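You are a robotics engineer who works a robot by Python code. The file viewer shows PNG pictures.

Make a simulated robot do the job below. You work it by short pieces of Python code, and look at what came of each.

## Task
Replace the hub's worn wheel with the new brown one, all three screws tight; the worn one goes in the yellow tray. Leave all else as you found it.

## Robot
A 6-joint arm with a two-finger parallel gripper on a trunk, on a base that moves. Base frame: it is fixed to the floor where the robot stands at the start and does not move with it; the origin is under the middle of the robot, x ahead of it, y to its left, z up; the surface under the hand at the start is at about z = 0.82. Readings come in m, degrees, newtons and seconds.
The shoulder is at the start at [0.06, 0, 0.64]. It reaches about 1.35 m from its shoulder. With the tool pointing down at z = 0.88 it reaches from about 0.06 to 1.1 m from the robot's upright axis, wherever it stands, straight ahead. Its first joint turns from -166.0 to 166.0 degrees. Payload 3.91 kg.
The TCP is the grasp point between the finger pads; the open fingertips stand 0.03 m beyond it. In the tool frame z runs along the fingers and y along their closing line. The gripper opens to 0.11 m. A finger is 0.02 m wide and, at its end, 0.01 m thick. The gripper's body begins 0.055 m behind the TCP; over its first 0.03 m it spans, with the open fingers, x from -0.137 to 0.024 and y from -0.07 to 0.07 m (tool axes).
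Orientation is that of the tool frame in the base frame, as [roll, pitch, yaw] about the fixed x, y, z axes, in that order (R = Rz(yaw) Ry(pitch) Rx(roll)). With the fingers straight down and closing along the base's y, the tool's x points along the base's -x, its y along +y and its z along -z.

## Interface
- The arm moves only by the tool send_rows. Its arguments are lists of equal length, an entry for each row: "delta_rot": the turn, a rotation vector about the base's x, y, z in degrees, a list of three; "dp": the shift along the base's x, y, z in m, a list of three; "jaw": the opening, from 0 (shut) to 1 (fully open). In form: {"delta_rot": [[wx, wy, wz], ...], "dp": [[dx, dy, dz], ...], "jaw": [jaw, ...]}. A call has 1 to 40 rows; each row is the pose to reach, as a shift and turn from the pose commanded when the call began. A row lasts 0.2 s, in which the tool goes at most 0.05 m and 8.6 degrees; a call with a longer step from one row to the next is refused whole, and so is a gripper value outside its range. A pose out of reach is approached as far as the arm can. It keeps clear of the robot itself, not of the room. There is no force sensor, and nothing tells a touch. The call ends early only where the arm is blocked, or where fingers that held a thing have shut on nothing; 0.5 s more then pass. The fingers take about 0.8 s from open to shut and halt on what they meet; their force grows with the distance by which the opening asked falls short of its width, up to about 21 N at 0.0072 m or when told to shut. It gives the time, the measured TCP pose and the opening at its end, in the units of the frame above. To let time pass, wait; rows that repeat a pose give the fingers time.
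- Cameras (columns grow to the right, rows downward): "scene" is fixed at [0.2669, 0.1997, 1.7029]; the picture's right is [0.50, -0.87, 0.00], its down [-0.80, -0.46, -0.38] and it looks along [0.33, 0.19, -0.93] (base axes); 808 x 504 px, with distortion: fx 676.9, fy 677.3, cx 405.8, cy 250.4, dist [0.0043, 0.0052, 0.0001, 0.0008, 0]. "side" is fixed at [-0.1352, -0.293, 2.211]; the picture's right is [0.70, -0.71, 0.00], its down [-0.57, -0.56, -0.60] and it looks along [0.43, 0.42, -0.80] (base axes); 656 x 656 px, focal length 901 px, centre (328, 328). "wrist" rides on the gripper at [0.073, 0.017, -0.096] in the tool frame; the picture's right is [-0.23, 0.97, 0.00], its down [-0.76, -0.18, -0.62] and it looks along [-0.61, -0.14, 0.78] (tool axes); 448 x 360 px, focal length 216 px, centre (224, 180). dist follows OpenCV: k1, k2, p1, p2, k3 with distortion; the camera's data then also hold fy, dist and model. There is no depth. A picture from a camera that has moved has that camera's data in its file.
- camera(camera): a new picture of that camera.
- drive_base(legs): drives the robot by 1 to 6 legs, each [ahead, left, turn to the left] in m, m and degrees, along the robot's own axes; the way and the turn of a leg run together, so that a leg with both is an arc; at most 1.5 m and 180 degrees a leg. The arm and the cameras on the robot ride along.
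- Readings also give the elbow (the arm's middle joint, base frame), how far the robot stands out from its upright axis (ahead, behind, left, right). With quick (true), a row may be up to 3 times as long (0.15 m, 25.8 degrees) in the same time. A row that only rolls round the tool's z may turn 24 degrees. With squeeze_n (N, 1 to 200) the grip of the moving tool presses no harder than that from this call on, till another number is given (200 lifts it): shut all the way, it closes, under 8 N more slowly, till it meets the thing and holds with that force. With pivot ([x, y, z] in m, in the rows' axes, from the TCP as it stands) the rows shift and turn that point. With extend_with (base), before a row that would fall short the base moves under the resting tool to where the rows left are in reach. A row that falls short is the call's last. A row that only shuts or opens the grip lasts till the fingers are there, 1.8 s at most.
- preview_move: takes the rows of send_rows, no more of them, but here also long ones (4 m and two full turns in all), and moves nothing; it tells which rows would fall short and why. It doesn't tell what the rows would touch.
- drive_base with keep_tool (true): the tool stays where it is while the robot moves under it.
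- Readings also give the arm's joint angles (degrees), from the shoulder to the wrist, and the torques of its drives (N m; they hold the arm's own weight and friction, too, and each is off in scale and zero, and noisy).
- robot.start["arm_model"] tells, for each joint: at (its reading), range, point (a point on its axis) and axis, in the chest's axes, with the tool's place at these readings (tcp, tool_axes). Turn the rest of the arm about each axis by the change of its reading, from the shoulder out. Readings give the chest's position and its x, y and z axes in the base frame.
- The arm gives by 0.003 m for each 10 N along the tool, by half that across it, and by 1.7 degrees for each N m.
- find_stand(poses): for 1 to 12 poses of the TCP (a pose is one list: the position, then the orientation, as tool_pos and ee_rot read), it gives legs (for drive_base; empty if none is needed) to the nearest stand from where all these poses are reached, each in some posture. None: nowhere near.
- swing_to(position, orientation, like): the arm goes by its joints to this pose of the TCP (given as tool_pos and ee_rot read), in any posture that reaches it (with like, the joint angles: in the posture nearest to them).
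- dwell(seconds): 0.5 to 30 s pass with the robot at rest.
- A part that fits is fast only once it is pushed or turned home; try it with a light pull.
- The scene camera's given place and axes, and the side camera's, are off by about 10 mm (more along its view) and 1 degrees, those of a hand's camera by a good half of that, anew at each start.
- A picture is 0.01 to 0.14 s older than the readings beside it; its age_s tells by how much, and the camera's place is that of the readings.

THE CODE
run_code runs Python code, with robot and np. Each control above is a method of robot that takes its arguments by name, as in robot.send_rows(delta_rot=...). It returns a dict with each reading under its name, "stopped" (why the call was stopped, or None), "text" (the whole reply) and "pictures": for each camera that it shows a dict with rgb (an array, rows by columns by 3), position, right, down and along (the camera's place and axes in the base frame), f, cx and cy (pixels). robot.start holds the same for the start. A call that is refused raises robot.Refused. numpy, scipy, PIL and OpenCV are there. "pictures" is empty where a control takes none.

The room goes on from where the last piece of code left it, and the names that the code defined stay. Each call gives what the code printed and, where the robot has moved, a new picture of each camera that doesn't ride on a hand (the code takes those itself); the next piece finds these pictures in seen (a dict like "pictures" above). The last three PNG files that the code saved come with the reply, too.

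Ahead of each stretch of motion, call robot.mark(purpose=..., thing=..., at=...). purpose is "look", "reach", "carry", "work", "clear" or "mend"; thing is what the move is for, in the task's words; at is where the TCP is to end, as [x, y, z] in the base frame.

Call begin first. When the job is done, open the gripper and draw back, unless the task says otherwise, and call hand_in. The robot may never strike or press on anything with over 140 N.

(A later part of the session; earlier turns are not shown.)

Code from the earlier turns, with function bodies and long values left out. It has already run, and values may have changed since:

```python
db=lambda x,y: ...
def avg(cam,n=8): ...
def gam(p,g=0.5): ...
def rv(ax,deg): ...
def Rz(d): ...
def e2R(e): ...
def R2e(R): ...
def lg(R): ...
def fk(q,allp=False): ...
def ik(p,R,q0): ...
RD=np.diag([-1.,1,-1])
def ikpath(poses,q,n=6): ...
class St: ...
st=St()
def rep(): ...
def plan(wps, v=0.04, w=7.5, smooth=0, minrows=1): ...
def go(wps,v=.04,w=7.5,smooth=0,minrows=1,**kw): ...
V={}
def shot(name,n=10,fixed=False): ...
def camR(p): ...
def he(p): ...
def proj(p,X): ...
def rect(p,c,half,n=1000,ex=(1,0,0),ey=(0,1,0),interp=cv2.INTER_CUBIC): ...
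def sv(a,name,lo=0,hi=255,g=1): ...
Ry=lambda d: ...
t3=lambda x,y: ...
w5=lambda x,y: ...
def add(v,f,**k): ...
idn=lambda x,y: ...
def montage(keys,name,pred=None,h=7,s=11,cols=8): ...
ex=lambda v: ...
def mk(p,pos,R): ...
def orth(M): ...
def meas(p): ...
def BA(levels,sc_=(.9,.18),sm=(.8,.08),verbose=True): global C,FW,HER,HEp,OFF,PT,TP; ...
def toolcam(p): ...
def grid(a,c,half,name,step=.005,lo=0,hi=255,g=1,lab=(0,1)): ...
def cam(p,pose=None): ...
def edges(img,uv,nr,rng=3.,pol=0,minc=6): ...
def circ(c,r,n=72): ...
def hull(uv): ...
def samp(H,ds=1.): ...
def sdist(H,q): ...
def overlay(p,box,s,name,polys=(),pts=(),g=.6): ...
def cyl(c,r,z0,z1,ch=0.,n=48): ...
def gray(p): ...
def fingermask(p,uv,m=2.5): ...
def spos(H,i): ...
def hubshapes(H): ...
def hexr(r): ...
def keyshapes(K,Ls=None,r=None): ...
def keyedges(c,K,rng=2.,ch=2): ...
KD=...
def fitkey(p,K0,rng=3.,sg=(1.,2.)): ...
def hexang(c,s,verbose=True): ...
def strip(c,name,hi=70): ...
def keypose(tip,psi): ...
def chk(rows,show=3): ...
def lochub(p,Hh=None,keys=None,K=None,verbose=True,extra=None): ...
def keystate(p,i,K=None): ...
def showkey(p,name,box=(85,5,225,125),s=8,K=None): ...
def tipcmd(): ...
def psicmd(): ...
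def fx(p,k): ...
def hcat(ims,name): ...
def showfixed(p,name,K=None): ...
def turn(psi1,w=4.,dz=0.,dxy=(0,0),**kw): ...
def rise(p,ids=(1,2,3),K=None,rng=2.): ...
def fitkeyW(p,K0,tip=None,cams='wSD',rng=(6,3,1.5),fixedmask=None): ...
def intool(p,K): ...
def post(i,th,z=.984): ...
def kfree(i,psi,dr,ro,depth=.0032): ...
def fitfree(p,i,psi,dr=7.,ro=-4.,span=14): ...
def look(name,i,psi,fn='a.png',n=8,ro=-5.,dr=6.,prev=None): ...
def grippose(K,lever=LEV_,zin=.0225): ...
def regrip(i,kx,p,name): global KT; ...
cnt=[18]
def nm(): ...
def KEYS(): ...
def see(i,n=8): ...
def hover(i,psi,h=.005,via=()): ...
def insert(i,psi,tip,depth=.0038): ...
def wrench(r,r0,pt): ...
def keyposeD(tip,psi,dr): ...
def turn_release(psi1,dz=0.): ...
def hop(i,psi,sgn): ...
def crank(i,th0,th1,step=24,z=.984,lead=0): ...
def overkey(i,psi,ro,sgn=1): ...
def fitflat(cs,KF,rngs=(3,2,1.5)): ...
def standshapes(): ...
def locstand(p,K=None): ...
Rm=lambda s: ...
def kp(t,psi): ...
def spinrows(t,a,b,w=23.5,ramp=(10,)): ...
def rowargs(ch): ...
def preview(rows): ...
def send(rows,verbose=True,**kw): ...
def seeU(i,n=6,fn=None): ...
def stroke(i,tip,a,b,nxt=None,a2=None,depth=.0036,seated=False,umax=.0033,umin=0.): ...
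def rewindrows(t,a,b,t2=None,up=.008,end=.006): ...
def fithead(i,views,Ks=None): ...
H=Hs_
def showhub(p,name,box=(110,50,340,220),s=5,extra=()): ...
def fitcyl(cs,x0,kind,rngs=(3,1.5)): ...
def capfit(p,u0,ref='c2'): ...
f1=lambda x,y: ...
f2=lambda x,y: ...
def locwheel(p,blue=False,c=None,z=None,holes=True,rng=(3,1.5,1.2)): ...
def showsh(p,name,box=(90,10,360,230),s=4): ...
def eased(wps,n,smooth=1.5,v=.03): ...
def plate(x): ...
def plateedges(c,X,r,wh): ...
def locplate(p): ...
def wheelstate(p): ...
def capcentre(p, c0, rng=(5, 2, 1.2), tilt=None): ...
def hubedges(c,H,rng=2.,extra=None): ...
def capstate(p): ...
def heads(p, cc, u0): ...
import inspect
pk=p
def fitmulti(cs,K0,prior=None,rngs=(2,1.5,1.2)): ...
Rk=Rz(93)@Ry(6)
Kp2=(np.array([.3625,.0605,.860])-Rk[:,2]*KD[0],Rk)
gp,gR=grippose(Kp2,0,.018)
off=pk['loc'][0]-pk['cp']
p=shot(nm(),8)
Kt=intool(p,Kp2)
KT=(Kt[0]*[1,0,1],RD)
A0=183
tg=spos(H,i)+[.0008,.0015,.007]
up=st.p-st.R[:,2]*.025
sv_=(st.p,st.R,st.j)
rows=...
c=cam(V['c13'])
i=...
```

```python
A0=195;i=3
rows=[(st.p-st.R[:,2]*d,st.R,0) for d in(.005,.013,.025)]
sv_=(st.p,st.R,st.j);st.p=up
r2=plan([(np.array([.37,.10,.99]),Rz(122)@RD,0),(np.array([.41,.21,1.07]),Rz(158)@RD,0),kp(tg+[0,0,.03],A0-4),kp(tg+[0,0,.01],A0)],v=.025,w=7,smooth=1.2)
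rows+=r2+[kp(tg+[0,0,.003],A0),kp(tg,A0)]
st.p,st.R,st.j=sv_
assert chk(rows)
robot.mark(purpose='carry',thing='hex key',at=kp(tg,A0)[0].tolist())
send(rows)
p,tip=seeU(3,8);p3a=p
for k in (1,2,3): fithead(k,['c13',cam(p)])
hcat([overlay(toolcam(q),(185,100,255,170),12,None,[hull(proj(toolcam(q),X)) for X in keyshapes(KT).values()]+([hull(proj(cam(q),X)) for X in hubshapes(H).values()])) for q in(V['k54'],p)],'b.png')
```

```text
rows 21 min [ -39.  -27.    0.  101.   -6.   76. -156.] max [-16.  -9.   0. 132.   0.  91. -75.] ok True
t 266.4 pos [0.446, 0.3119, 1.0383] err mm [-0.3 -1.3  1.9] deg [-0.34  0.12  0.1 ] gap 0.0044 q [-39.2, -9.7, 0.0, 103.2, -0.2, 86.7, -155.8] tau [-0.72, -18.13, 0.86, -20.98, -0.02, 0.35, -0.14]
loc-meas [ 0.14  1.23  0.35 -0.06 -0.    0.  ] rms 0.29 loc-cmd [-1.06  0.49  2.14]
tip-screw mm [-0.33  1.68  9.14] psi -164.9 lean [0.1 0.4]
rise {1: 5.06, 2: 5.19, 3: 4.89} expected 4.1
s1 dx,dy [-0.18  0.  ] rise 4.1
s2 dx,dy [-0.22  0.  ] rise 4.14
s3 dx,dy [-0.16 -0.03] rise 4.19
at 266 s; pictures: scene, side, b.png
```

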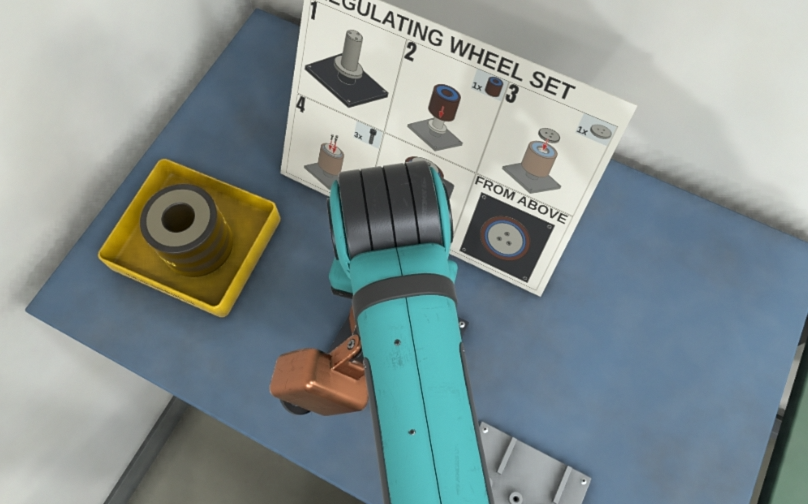

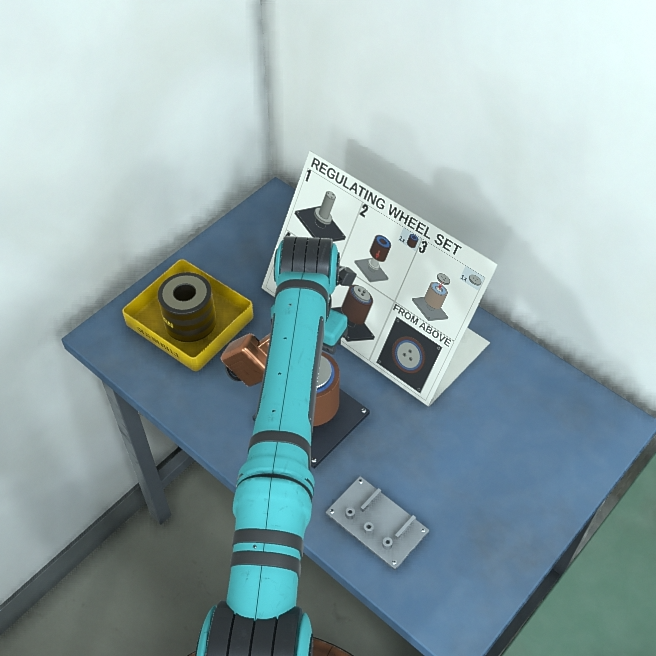

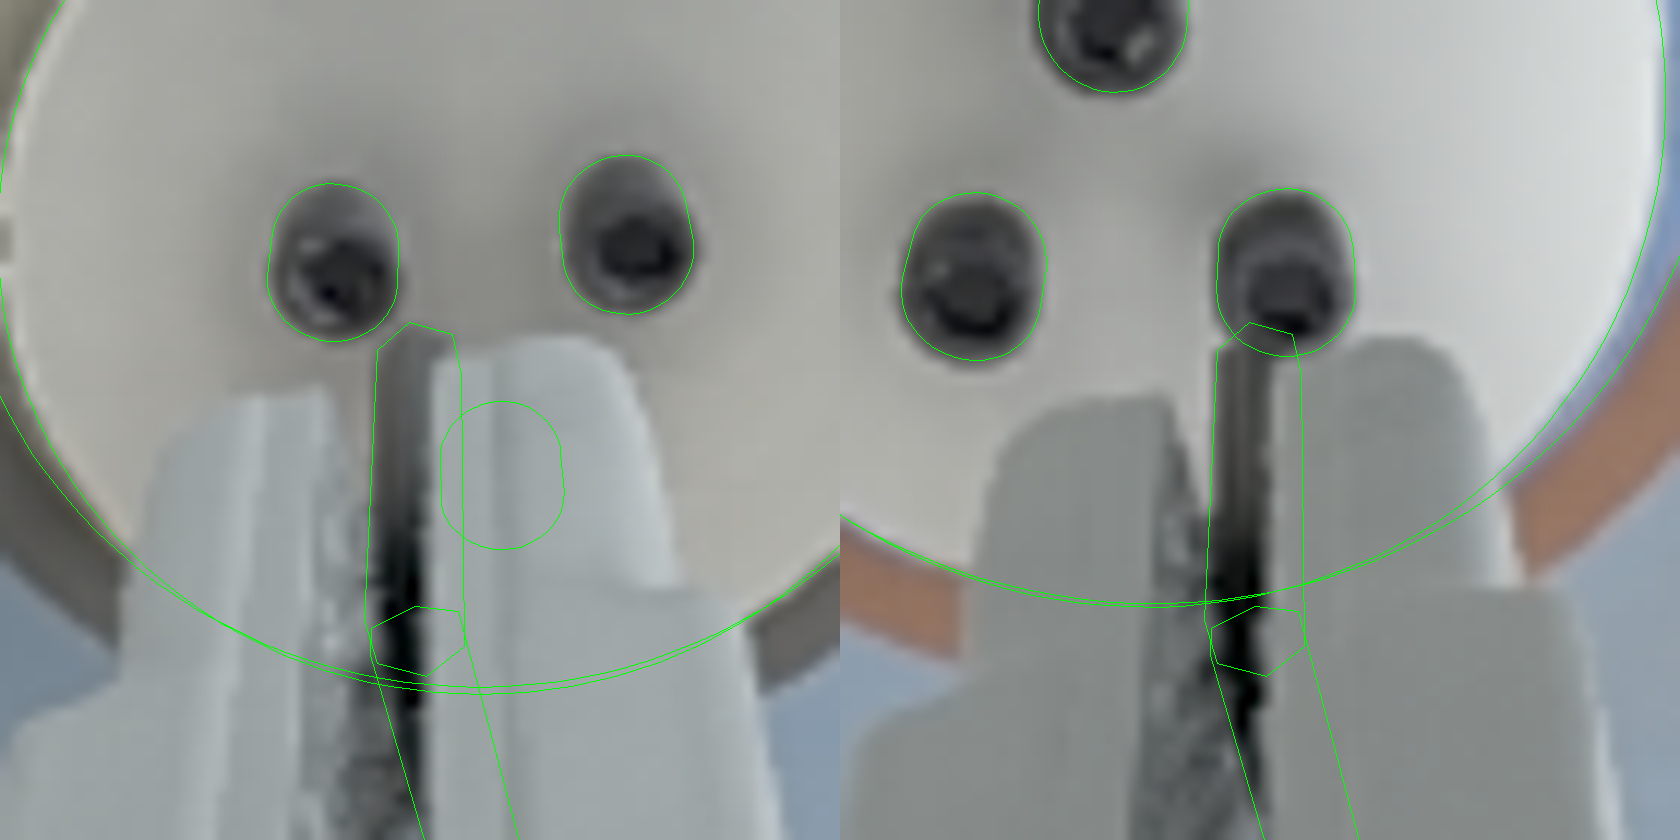

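```python
c=cam(p)
overlay(c,(140,20,290,170),7,'a.png',[hull(proj(c,X)) for X in hubshapes(H).values()],pts=list(p['E'].values()))
for keys in(['label'],['cap'],['cap','s1','s2','s3'],['label','cap','s1','s2','s3']):
    lochub(p,K=KT,keys=keys);keystate(p,3);print(rise(p,K=KT))
```

```text
loc-meas [ 0.07  0.92 -0.56  0.01 -0.01  0.  ] rms 0.12 loc-cmd [-1.13  0.18  1.22]
tip-screw mm [-0.39  1.44  8.22] psi -164.9 lean [0.1 0.3]
{1: np.float64(4.2), 2: np.float64(4.42), 3: np.float64(4.21)}
loc-meas [ 0.13  1.36  0.46 -0.01 -0.01  0.  ] rms 0.23 loc-cmd [-1.07  0.62  2.25]
tip-screw mm [-0.33  1.86  9.25] psi -164.9 lean [0.1 0.3]
{1: np.float64(5.28), 2: np.float64(5.32), 3: np.float64(4.93)}
loc-meas [ 0.24  0.91  0.03  0.19  0.02 -0.01] rms 0.34 loc-cmd [-0.95  0.17  1.82]
tip-screw mm [-0.24  1.59  8.82] psi -164.9 lean [0.1 0.1]
{1: np.float64(4.64), 2: np.float64(4.67), 3: np.float64(4.38)}
loc-meas [ 0.21  1.04 -0.2   0.    0.06 -0.01] rms 0.3 loc-cmd [-0.99  0.31  1.59]
tip-screw mm [-0.31  1.56  8.59] psi -164.9 lean [0.1 0.3]
{1: np.float64(4.48), 2: np.float64(4.61), 3: np.float64(4.37)}
at 266 s; pictures: a.png
```

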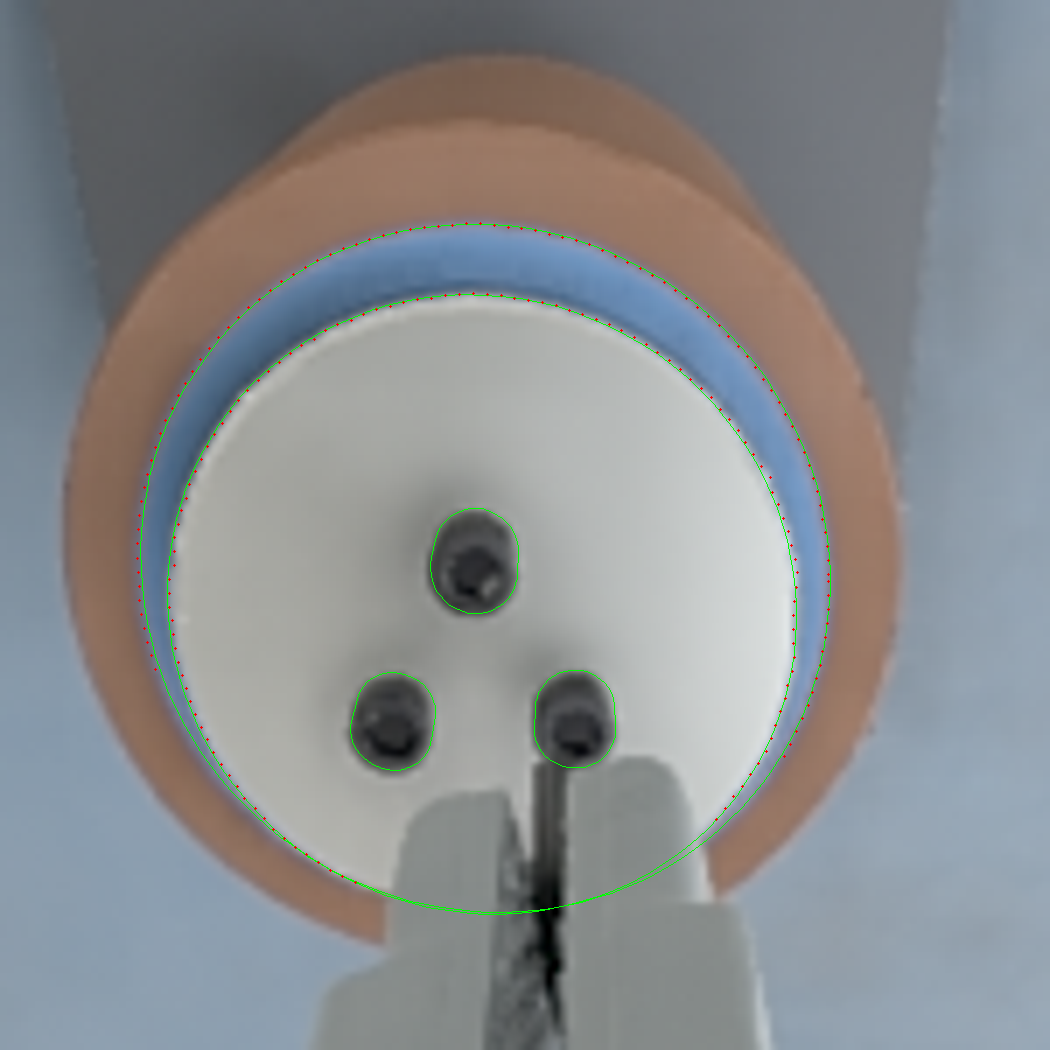

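```python
def seeU(i,n=6,fn=None):
    p=shot(nm(),n);lochub(p,K=KT,keys=['label']);tip,psi=keystate(p,i);p['rise']={k:float(v) for k,v in rise(p,K=KT).items()};print('k%d'%cnt[0],'rise',p['rise'],'expected',round(H['u%d'%i]*1e3,2))
    if fn: showkey(p,fn,box=(170,85,270,170),s=9)
    return p,tip
lochub(p,K=KT,keys=['label']);tip,_=keystate(p,3)
for k in(1,2,3): H['u%d'%k]=.0041
rfree=st.r
stroke(3,tip,195,-120,umax=.0041)
p,tip=seeU(3,fn='a.png');print(wrench(st.r,rfree,tip))
```

```text
loc-meas [ 0.07  0.92 -0.56  0.01 -0.01  0.  ] rms 0.12 loc-cmd [-1.13  0.18  1.22]
tip-screw mm [-0.39  1.44  8.22] psi -164.9 lean [0.1 0.3]
nominal 3.24
t 271.0 pos [0.4447, 0.3107, 1.0277] err mm [-2.3 -0.6  4. ] deg [ 0.09 -0.05 -0.2 ] gap 0.0044 q [-38.8, -9.9, 0.0, 104.6, 0.1, 85.2, 158.9] tau [0.28, -15.46, 1.57, -17.29, -0.66, 1.13, -0.24]
loc-meas [ 0.23  0.07 -0.9   0.   -0.01 -0.  ] rms 0.1 loc-cmd [-1.52 -0.63  3.07]
tip-screw mm [-0.27 -0.41 -1.75] psi -120.1 lean [-0.1 -0.2]
k61 rise {1: 4.24, 2: 5.03, 3: 3.53} expected 3.24
[0.7269 3.7013 5.6921]
at 271 s; pictures: scene, side, a.png
```

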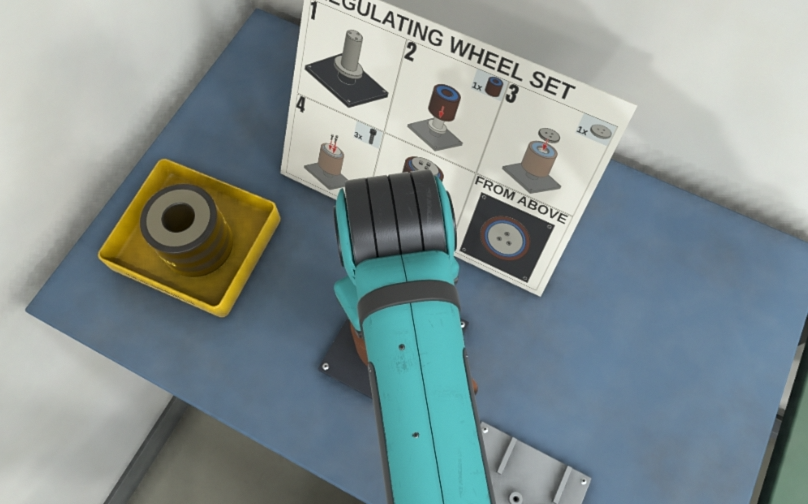

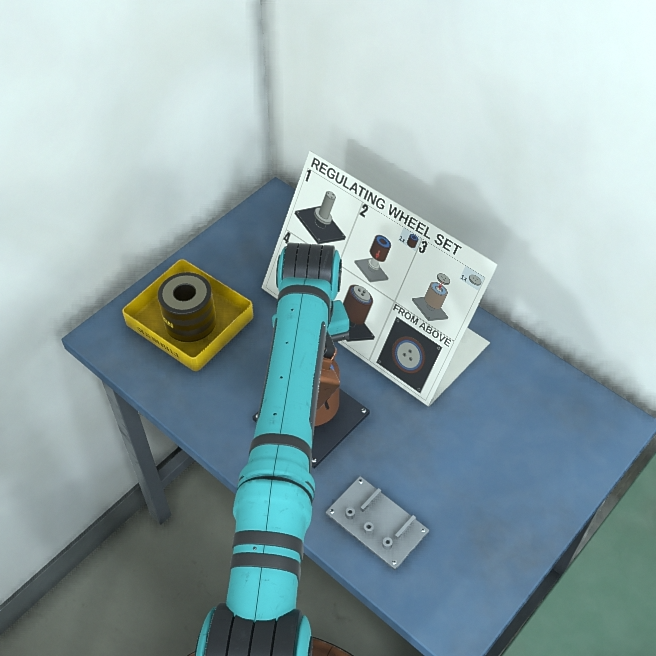

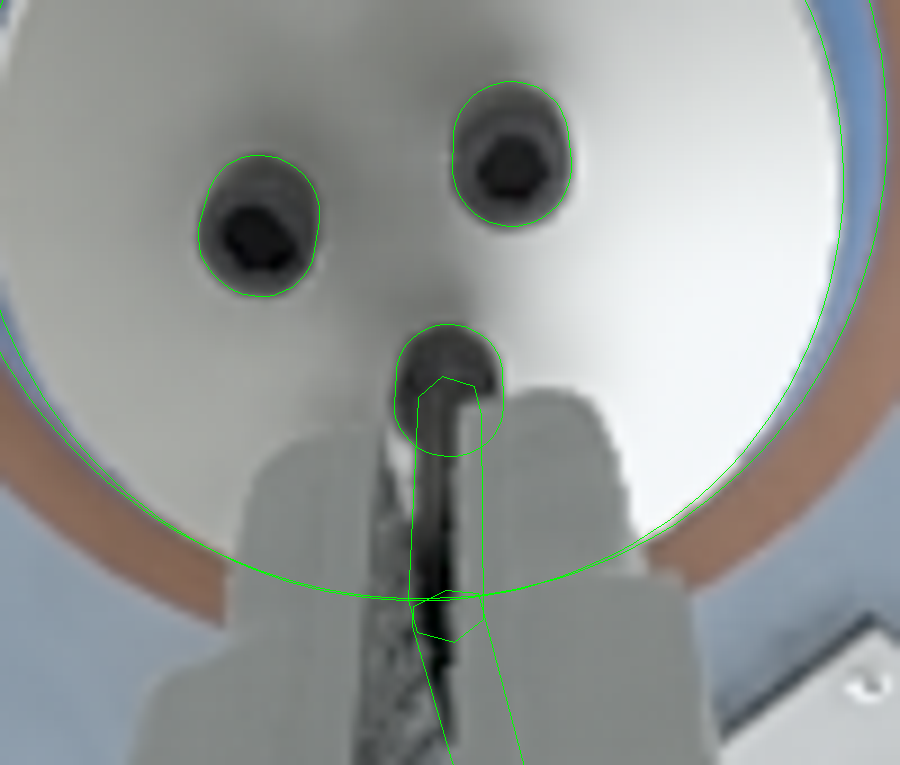

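```python
rows=rewindrows(tipcmd(),-120,186,end=.007)
robot.mark(purpose='work',thing='screw',at=rows[-1][0].tolist());send(rows)
p,tip=seeU(3,8,fn='a.png')
def lowedge(p,ids=(1,2,3)):
    # rise of each head against the first view of this kind
    return {i:round(p['rise'][i]-{1:4.2,2:4.42,3:4.21}[i]+4.1,2) for i in ids}
print(lowedge(p))
```

```text
t 274.8 pos [0.4458, 0.3108, 1.0324] err mm [-0.9 -1.1  1.7] deg [-0.14  0.39 -0.3 ] gap 0.0044 q [-38.9, -9.8, 0.0, 104.0, 0.0, 86.0, -146.9] tau [-1.98, -17.08, 1.31, -21.96, 0.05, 0.37, -0.27]
loc-meas [ 0.12  0.08 -1.18  0.   -0.01  0.  ] rms 0.13 loc-cmd [-0.85 -1.48  0.61]
tip-screw mm [ 0.04 -1.53  2.79] psi -174.3 lean [0.4 0.1]
k62 rise {1: 4.16, 2: 4.49, 3: 3.43} expected 3.24
{1: 4.06, 2: 4.17, 3: 3.32}
at 275 s; pictures: scene, side, a.png
```

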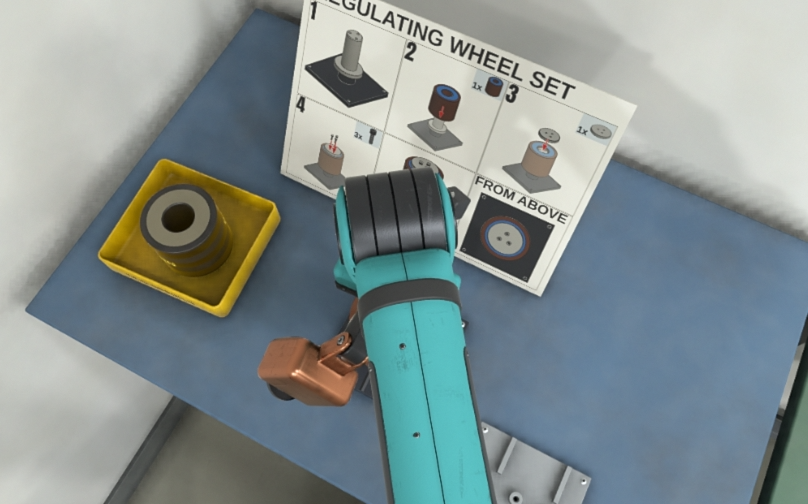

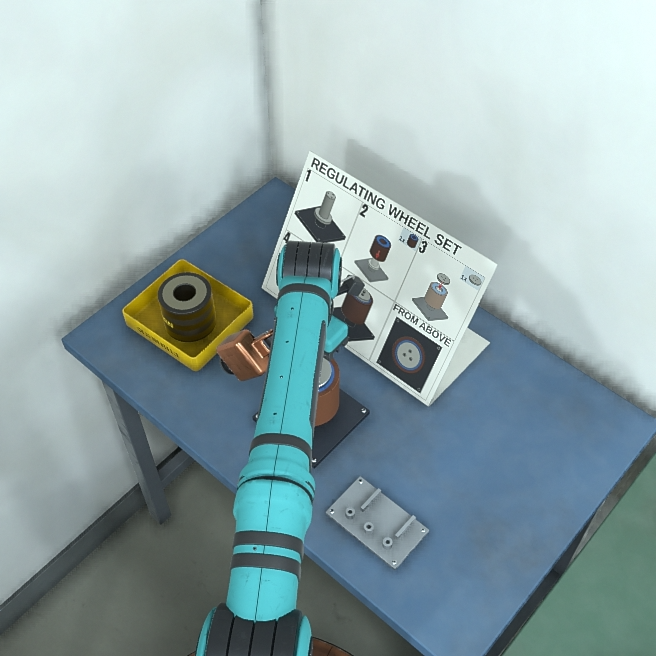

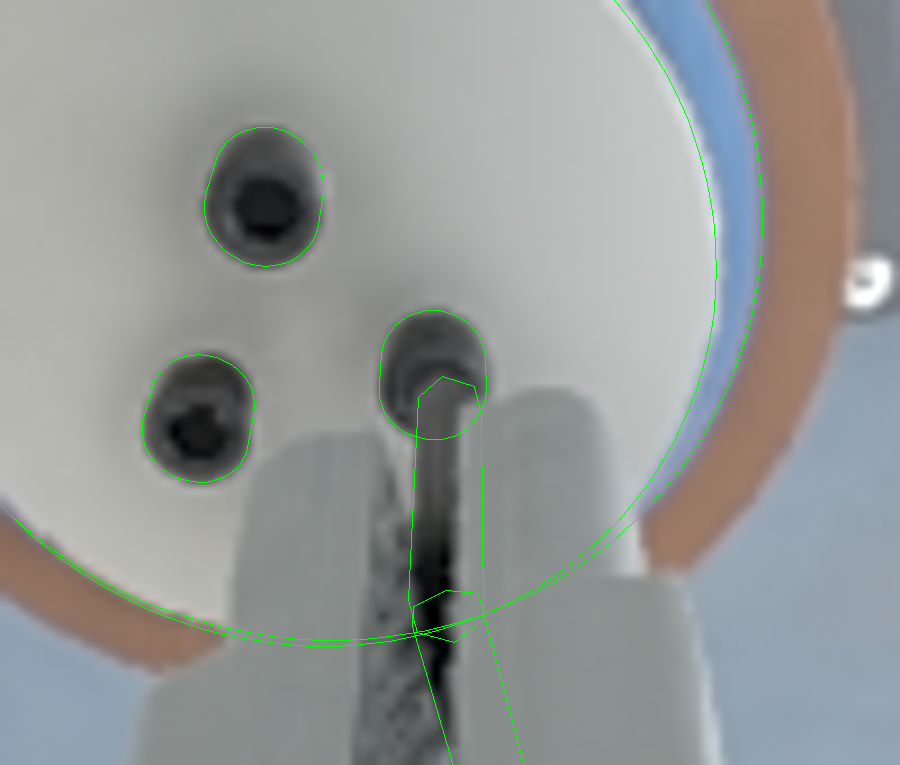

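```python
H['u3']=.0033
KT=(np.array([.0006,0,.0508]),RD);tip,_=keystate(p,3)
for k in range(3):
    stroke(3,tip,186,-120,a2=186,umax=.0041);H['u3']+=2/360*.001
    p,tip=seeU(3,8,fn='a.png');print(lowedge(p))
    if abs(lowedge(p)[3]-H['u3']*1e3)>.55 or st.r['finger_gap']>.005: break
```

```text
tip-screw mm [-0.11 -1.55  1.97] psi -174.3 lean [0.4 0.1]
nominal 2.46
t 282.4 pos [0.4442, 0.3113, 1.0325] err mm [-2.6 -2.2  1.2] deg [ 0.01 -0.1  -0.  ] gap 0.0044 q [-39.1, -9.9, 0.0, 104.0, -0.1, 85.8, -147.0] tau [-2.33, -16.28, 1.37, -21.79, 0.03, 0.31, -0.13]
loc-meas [ 1.71 -0.05 -0.45  0.   -0.01 -0.  ] rms 0.17 loc-cmd [-1.48 -1.59  1.22]
tip-screw mm [-0.25  0.04  4.01] psi -173.9 lean [-0.1 -0. ]
k63 rise {1: 3.94, 2: 4.52, 3: 3.01} expected 2.47
{1: 3.84, 2: 4.2, 3: 2.9}
nominal 1.63
t 290.0 pos [0.4453, 0.3121, 1.0301] err mm [-1.7 -1.3  0.3] deg [-0.08 -0.21 -0.1 ] gap 0.0044 q [-39.2, -9.8, 0.0, 104.2, -0.3, 85.5, -146.7] tau [-1.95, -16.24, 1.65, -21.03, 0.04, 0.38, -0.19]
loc-meas [ 0.56  0.23 -0.07  0.01 -0.01 -0.  ] rms 0.09 loc-cmd [-1.27 -1.19  0.01]
tip-screw mm [0.31 0.25 2.19] psi -174.1 lean [-0.2  0.1]
k64 rise {1: 3.85, 2: 4.36, 3: 2.3} expected 1.63
{1: 3.75, 2: 4.04, 3: 2.19}
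at 290 s; pictures: scene, side, a.png
```

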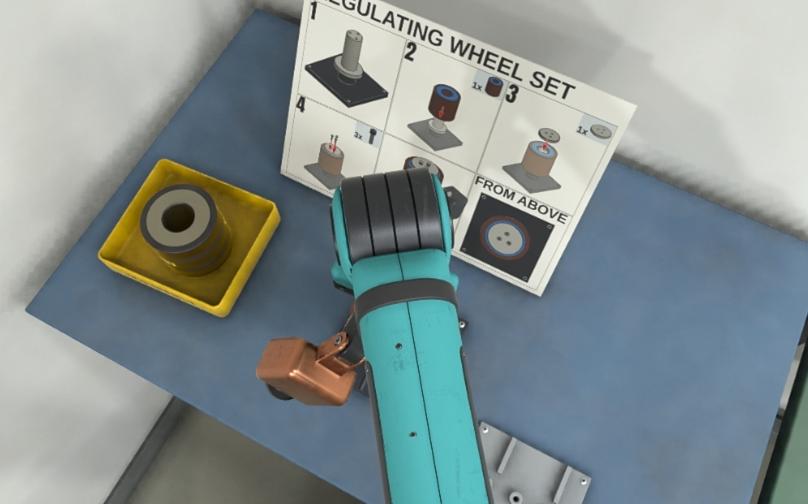

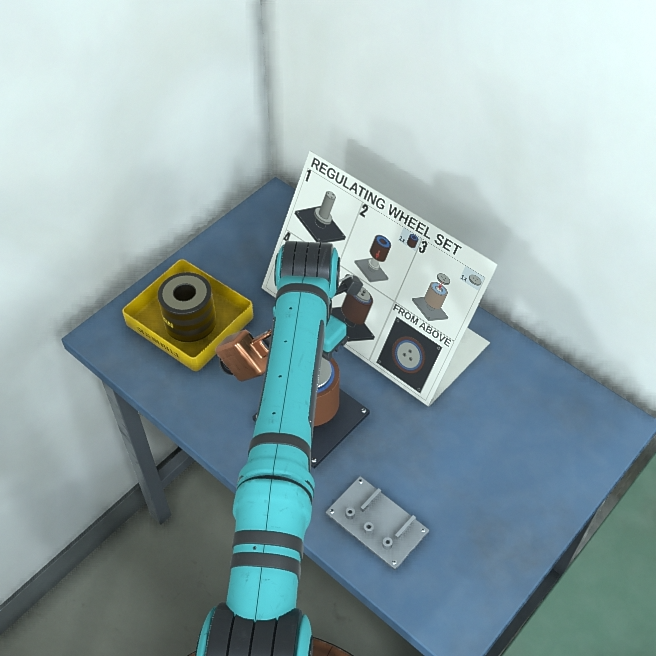

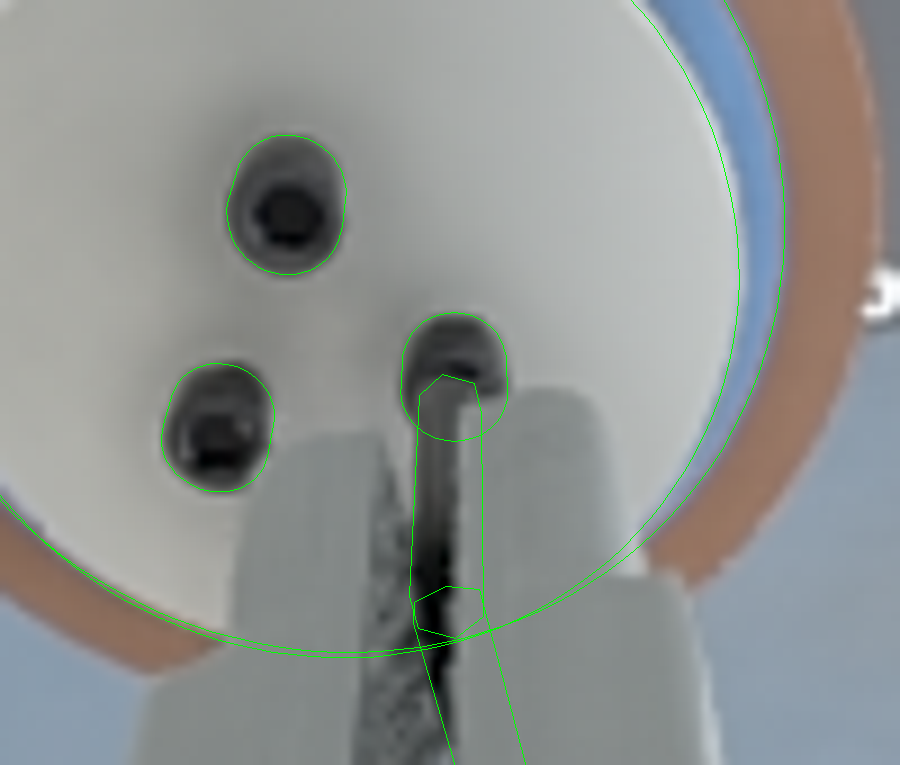

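```python
def sideview(p,i,n=400,half=.009):
    # picture laid on the upright plane that touches the head's near side
    c=cam(p);s=spos(H,i).copy();s[2]=H['zc']+.005;d=c['position']-s;d[2]=0;d/=np.linalg.norm(d)
    return rect(c,s+d*H['rs'],half,n,ex=np.cross([0,0,1.],d),ey=(0,0,1))
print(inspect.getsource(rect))
ks=['k60','k62','k63','k64']
A=np.vstack([np.hstack([sideview(V[k],i) for k in ks]) for i in(3,2)])
for z in range(-4,14,2):
    y=int(200-(z-5)/9*200)
    for o in(0,400):
        if 0<=y<400: A[o+y,::6]=(0,255,0) if z else (255,0,0)
sv(A,'a.png',0,170)
import matplotlib
```

```text
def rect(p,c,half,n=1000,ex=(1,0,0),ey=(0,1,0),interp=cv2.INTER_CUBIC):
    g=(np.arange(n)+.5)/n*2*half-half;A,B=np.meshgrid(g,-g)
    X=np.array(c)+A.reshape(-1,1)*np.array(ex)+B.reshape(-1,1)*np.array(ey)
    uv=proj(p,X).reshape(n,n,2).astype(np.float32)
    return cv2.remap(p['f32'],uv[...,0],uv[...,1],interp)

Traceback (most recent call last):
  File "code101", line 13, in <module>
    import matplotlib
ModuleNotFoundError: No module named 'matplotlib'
at 290 s; pictures: a.png
```

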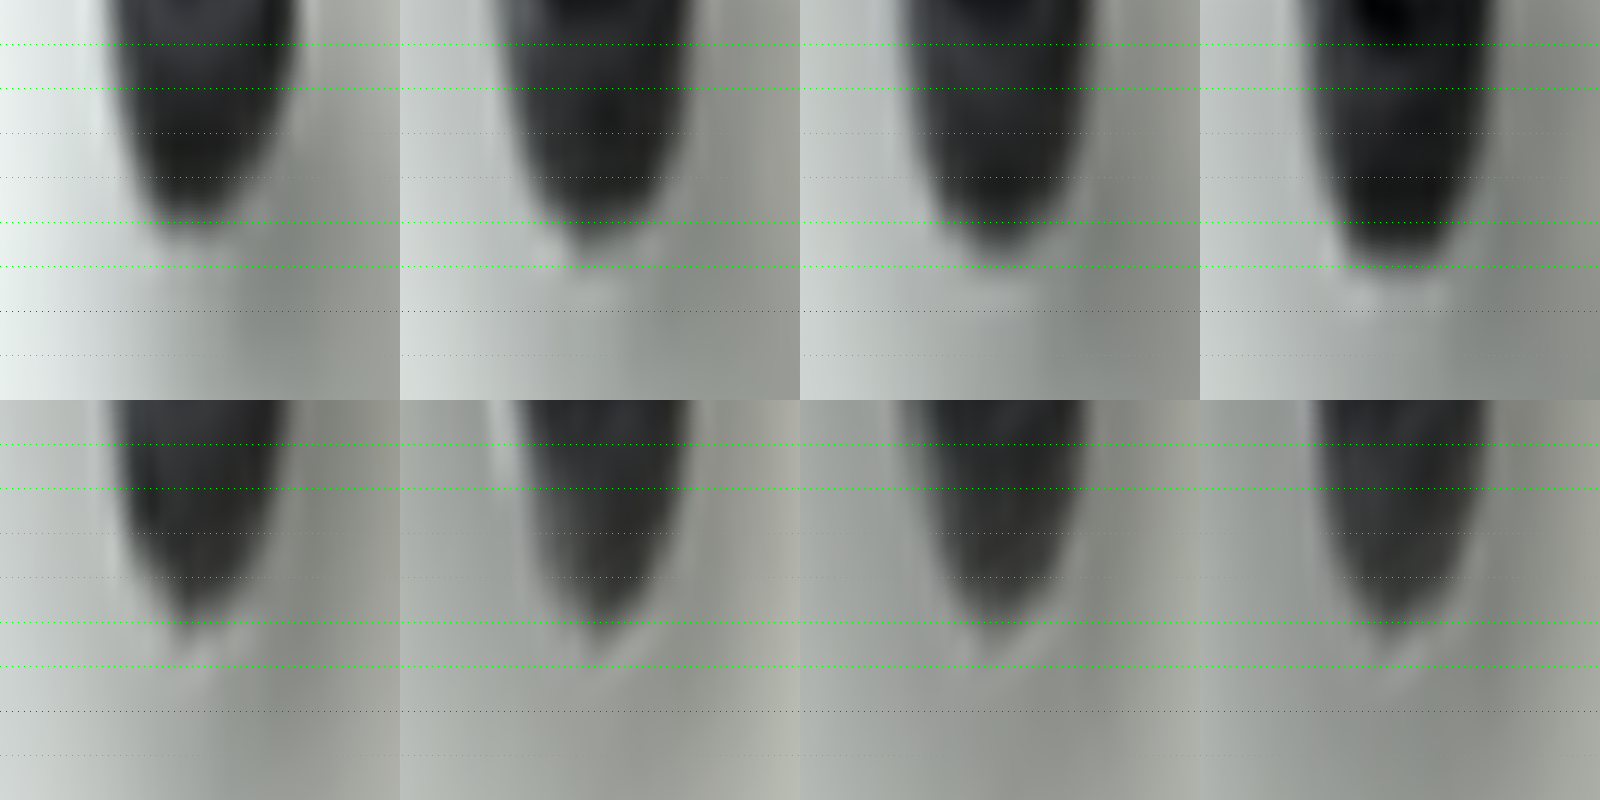

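```python
H['u3']=.0019;tip,_=keystate(p,3)
stroke(3,tip,186,-120,nxt=1,a2=195,umax=.0041,depth=.004)
p,tip=seeU(1,8,fn='a.png');print(lowedge(p))
```

```text
tip-screw mm [0.31 0.25 1.92] psi -174.1 lean [-0.2  0.1]
nominal 1.06
t 298.2 pos [0.444, 0.333, 1.0341] err mm [-1.7 -0.9  1. ] deg [-0.12  0.07 -0.1 ] gap 0.0044 q [-40.9, -8.7, 0.0, 102.7, 0.0, 85.9, -153.9] tau [-1.3, -18.39, 1.51, -21.56, 0.16, 0.34, -0.05]
loc-meas [ 0.3  -0.23 -0.5   0.   -0.01  0.  ] rms 0.1 loc-cmd [-1.74 -1.36  0.28]
tip-screw mm [-0.67 -0.1   3.27] psi -165.1 lean [0. 0.]
k65 rise {1: 4.42, 2: 4.44, 3: 1.42} expected 4.1
{1: 4.32, 2: 4.12, 3: 1.31}
at 298 s; pictures: scene, side, a.png
```

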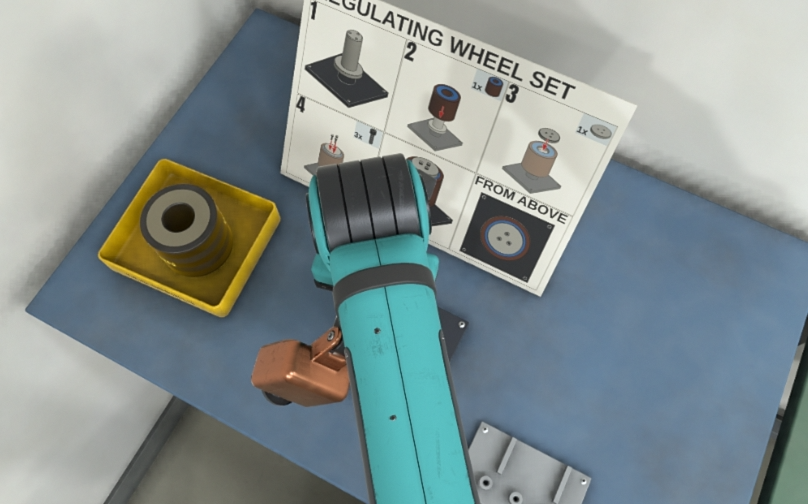

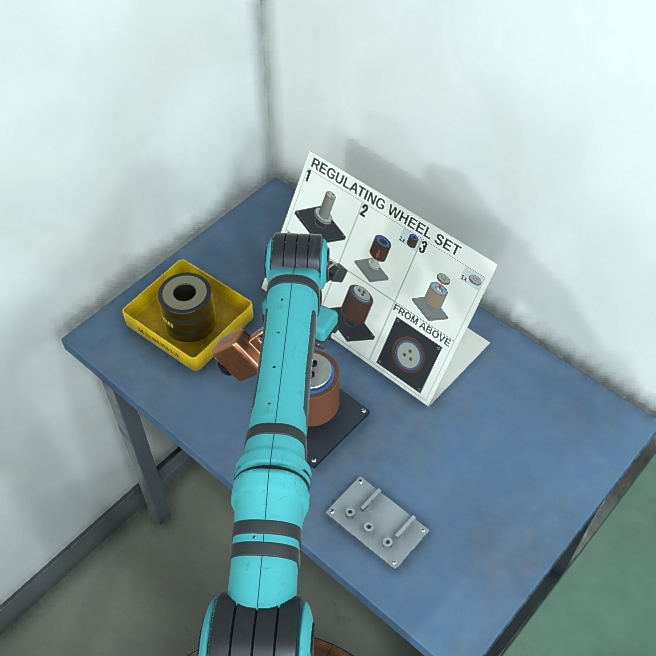

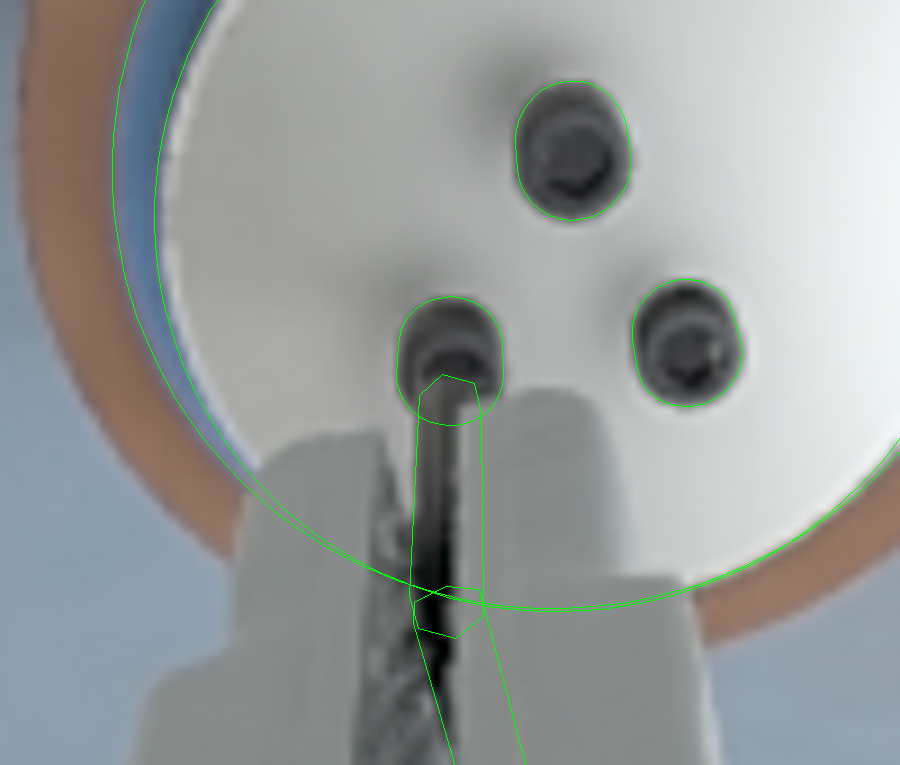

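```python
def rundown(i,tip,nxt,a2):
    a=195
    for k in range(4):
        last=k==3
        stroke(i,tip,a,-120,nxt=nxt if last else None,a2=a2 if last else 186,umax=.0041,depth=.004);a=186
        if k==0: H['u%d'%i]+=.0002
        p,tip=seeU(nxt if last else i,8,fn='a.png')
        if abs(p['rise'][i]-.25-H['u%d'%i]*1e3)>.7 or st.r['finger_gap']>.005: print('break at',k);break
    return p,tip
p,tip=rundown(1,tip,2,195)
```

```text
nominal 3.24
t 306.1 pos [0.4447, 0.3338, 1.0324] err mm [-1.7 -0.3  0.4] deg [-0.32  0.17  0.1 ] gap 0.0044 q [-41.0, -8.4, 0.0, 102.6, -0.2, 86.0, -145.1] tau [-0.32, -19.79, 0.69, -21.91, 0.04, 0.45, -0.11]
loc-meas [ 0.22 -0.61 -0.19 -0.   -0.01  0.  ] rms 0.09 loc-cmd [-0.91 -0.67  1.1 ]
tip-screw mm [0.76 0.47 3.61] psi -173.9 lean [0.1 0.3]
k66 rise {1: 3.85, 2: 4.59, 3: 1.47} expected 3.44
nominal 2.6
t 313.7 pos [0.4443, 0.3318, 1.0318] err mm [-1.3 -1.8  1.3] deg [-0.13  0.29 -0.2 ] gap 0.0044 q [-40.9, -8.6, 0.0, 102.9, 0.0, 85.8, -145.0] tau [-1.84, -18.66, 1.21, -20.78, 0.03, 0.23, -0.19]
loc-meas [ 0.88  0.35 -0.38  0.01 -0.01  0.  ] rms 0.12 loc-cmd [-1.14 -1.04  0.5 ]
tip-screw mm [-0.37 -0.18  2.4 ] psi -174.1 lean [0.3 0.1]
k67 rise {1: 3.12, 2: 4.72, 3: 1.61} expected 2.6
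nominal 1.76
t 321.5 pos [0.4447, 0.3324, 1.0318] err mm [-1.3 -1.4  1.5] deg [-0.03  0.3  -0.2 ] gap 0.0044 q [-40.9, -8.6, 0.0, 102.8, 0.0, 85.8, -145.0] tau [-1.37, -18.25, 1.28, -20.72, 0.19, 0.3, -0.13]
loc-meas [-0.48  0.72 -0.5   0.01  0.   -0.  ] rms 0.12 loc-cmd [-1.33 -0.63  1.34]
tip-screw mm [-0.09  0.47  3.84] psi -174.1 lean [0.2 0. ]
k68 rise {1: 2.33, 2: 4.55, 3: 1.49} expected 1.76
nominal 0.92
t 329.5 pos [0.4637, 0.3225, 1.0316] err mm [-0.9 -1.2 -0.2] deg [ 0.1   0.03 -0.2 ] gap 0.0044 q [-38.6, -7.9, 0.0, 102.1, 0.0, 85.7, -156.2] tau [-1.91, -19.36, 1.1, -20.87, 0.05, 0.42, -0.13]
loc-meas [-0.19  0.39  0.24  0.01  0.   -0.  ] rms 0.09 loc-cmd [-0.54 -1.46  0.52]
tip-screw mm [ 0.95 -0.73  2.19] psi -165.1 lean [-0.  -0.1]
k69 rise {1: 0.92, 2: 4.15, 3: 1.06} expected 4.1
at 330 s; pictures: scene, side, a.png
```

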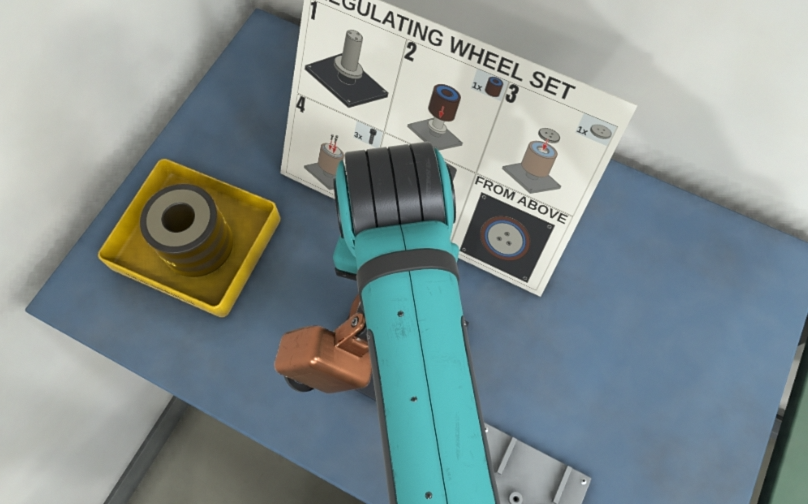

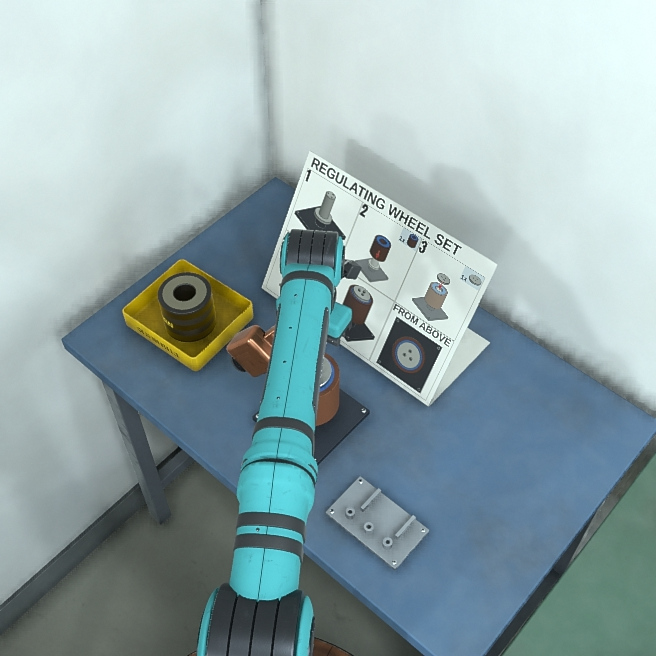

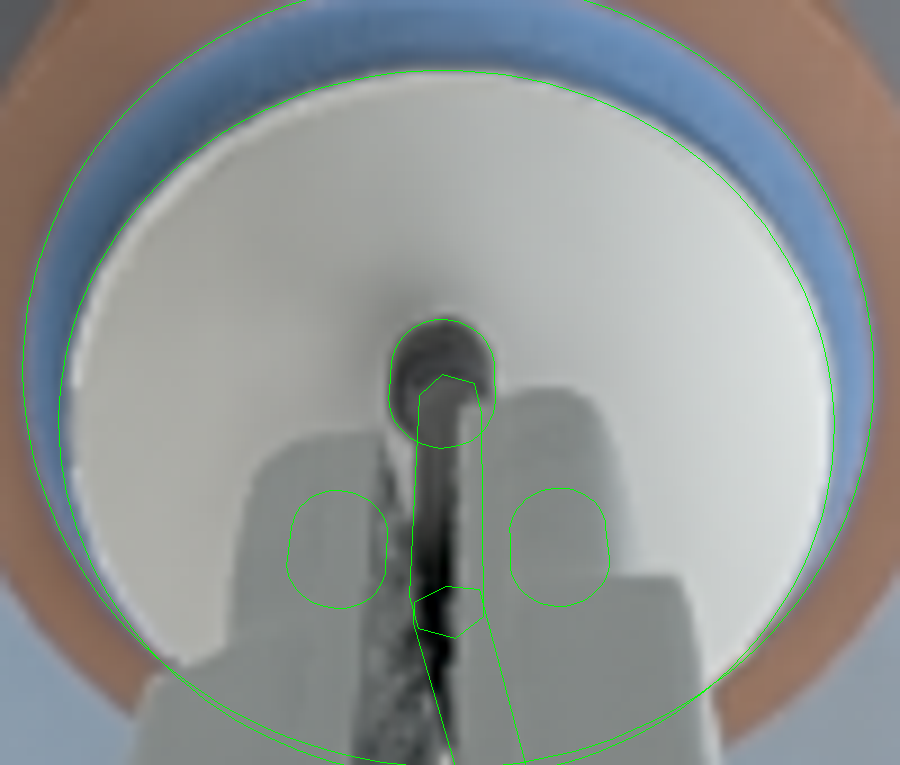

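```python
H['u1']=.0011;H['u3']=.0011
p,tip=rundown(2,tip,2,186)
```

```text
nominal 3.24
t 337.3 pos [0.4627, 0.3228, 1.0328] err mm [-0.9 -1.7  1.1] deg [ 0.09  0.11 -0.2 ] gap 0.0044 q [-38.7, -7.9, 0.0, 102.0, 0.1, 85.8, -147.0] tau [-2.37, -18.89, 1.65, -21.46, 0.0, 0.34, -0.18]
loc-meas [ 0.08  0.85  0.33  0.01 -0.01 -0.  ] rms 0.11 loc-cmd [-1.16 -1.35  1.32]
tip-screw mm [-0.72  0.07  3.6 ] psi -174.2 lean [ 0.1 -0.1]
k70 rise {1: 1.1, 2: 3.87, 3: 1.1} expected 3.44
nominal 2.6
t 344.9 pos [0.4621, 0.3246, 1.0326] err mm [-2.3  0.1  2.3] deg [-0.12  0.19 -0.2 ] gap 0.0044 q [-38.8, -7.8, 0.0, 102.1, 0.0, 85.7, -147.0] tau [-1.74, -19.44, 1.21, -21.75, -0.03, 0.39, -0.27]
loc-meas [ 0.79 -0.93 -0.61 -0.   -0.01  0.  ] rms 0.15 loc-cmd [-1.22 -0.96  1.01]
tip-screw mm [-0.09  0.27  2.69] psi -174.2 lean [0.1 0.1]
k71 rise {1: 1.1, 2: 3.16, 3: 1.1} expected 2.6
nominal 1.76
t 352.5 pos [0.4624, 0.3244, 1.0328] err mm [-2.1  0.2  3.1] deg [ 0.08  0.21 -0.3 ] gap 0.0044 q [-38.7, -7.8, 0.0, 102.2, 0.1, 85.6, -147.0] tau [-2.33, -19.16, 1.0, -21.79, 0.03, 0.48, -0.14]
loc-meas [ 0.89 -0.26 -0.96 -0.   -0.01  0.  ] rms 0.15 loc-cmd [-0.94 -0.87  1.65]
tip-screw mm [0.28 0.24 3.64] psi -174.3 lean [ 0.1 -0.1]
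k72 rise {1: 1.1, 2: 2.42, 3: 1.1} expected 1.76
nominal 0.92
t 360.1 pos [0.4641, 0.3209, 1.028] err mm [-0.1 -3.1 -0.3] deg [-0.11  0.09 -0.3 ] gap 0.0044 q [-38.7, -7.9, 0.0, 102.5, 0.0, 85.5, -147.0] tau [-2.31, -18.61, 1.84, -21.86, -0.01, 0.38, -0.22]
loc-meas [-0.76  0.91 -0.07  0.01  0.   -0.  ] rms 0.13 loc-cmd [-1.27 -1.33  0.66]
tip-screw mm [-0.31 -0.64  2.02] psi -174.2 lean [0.1 0.1]
k73 rise {1: 1.1, 2: 1.55, 3: 1.1} expected 0.92
at 360 s; pictures: scene, side, a.png
```

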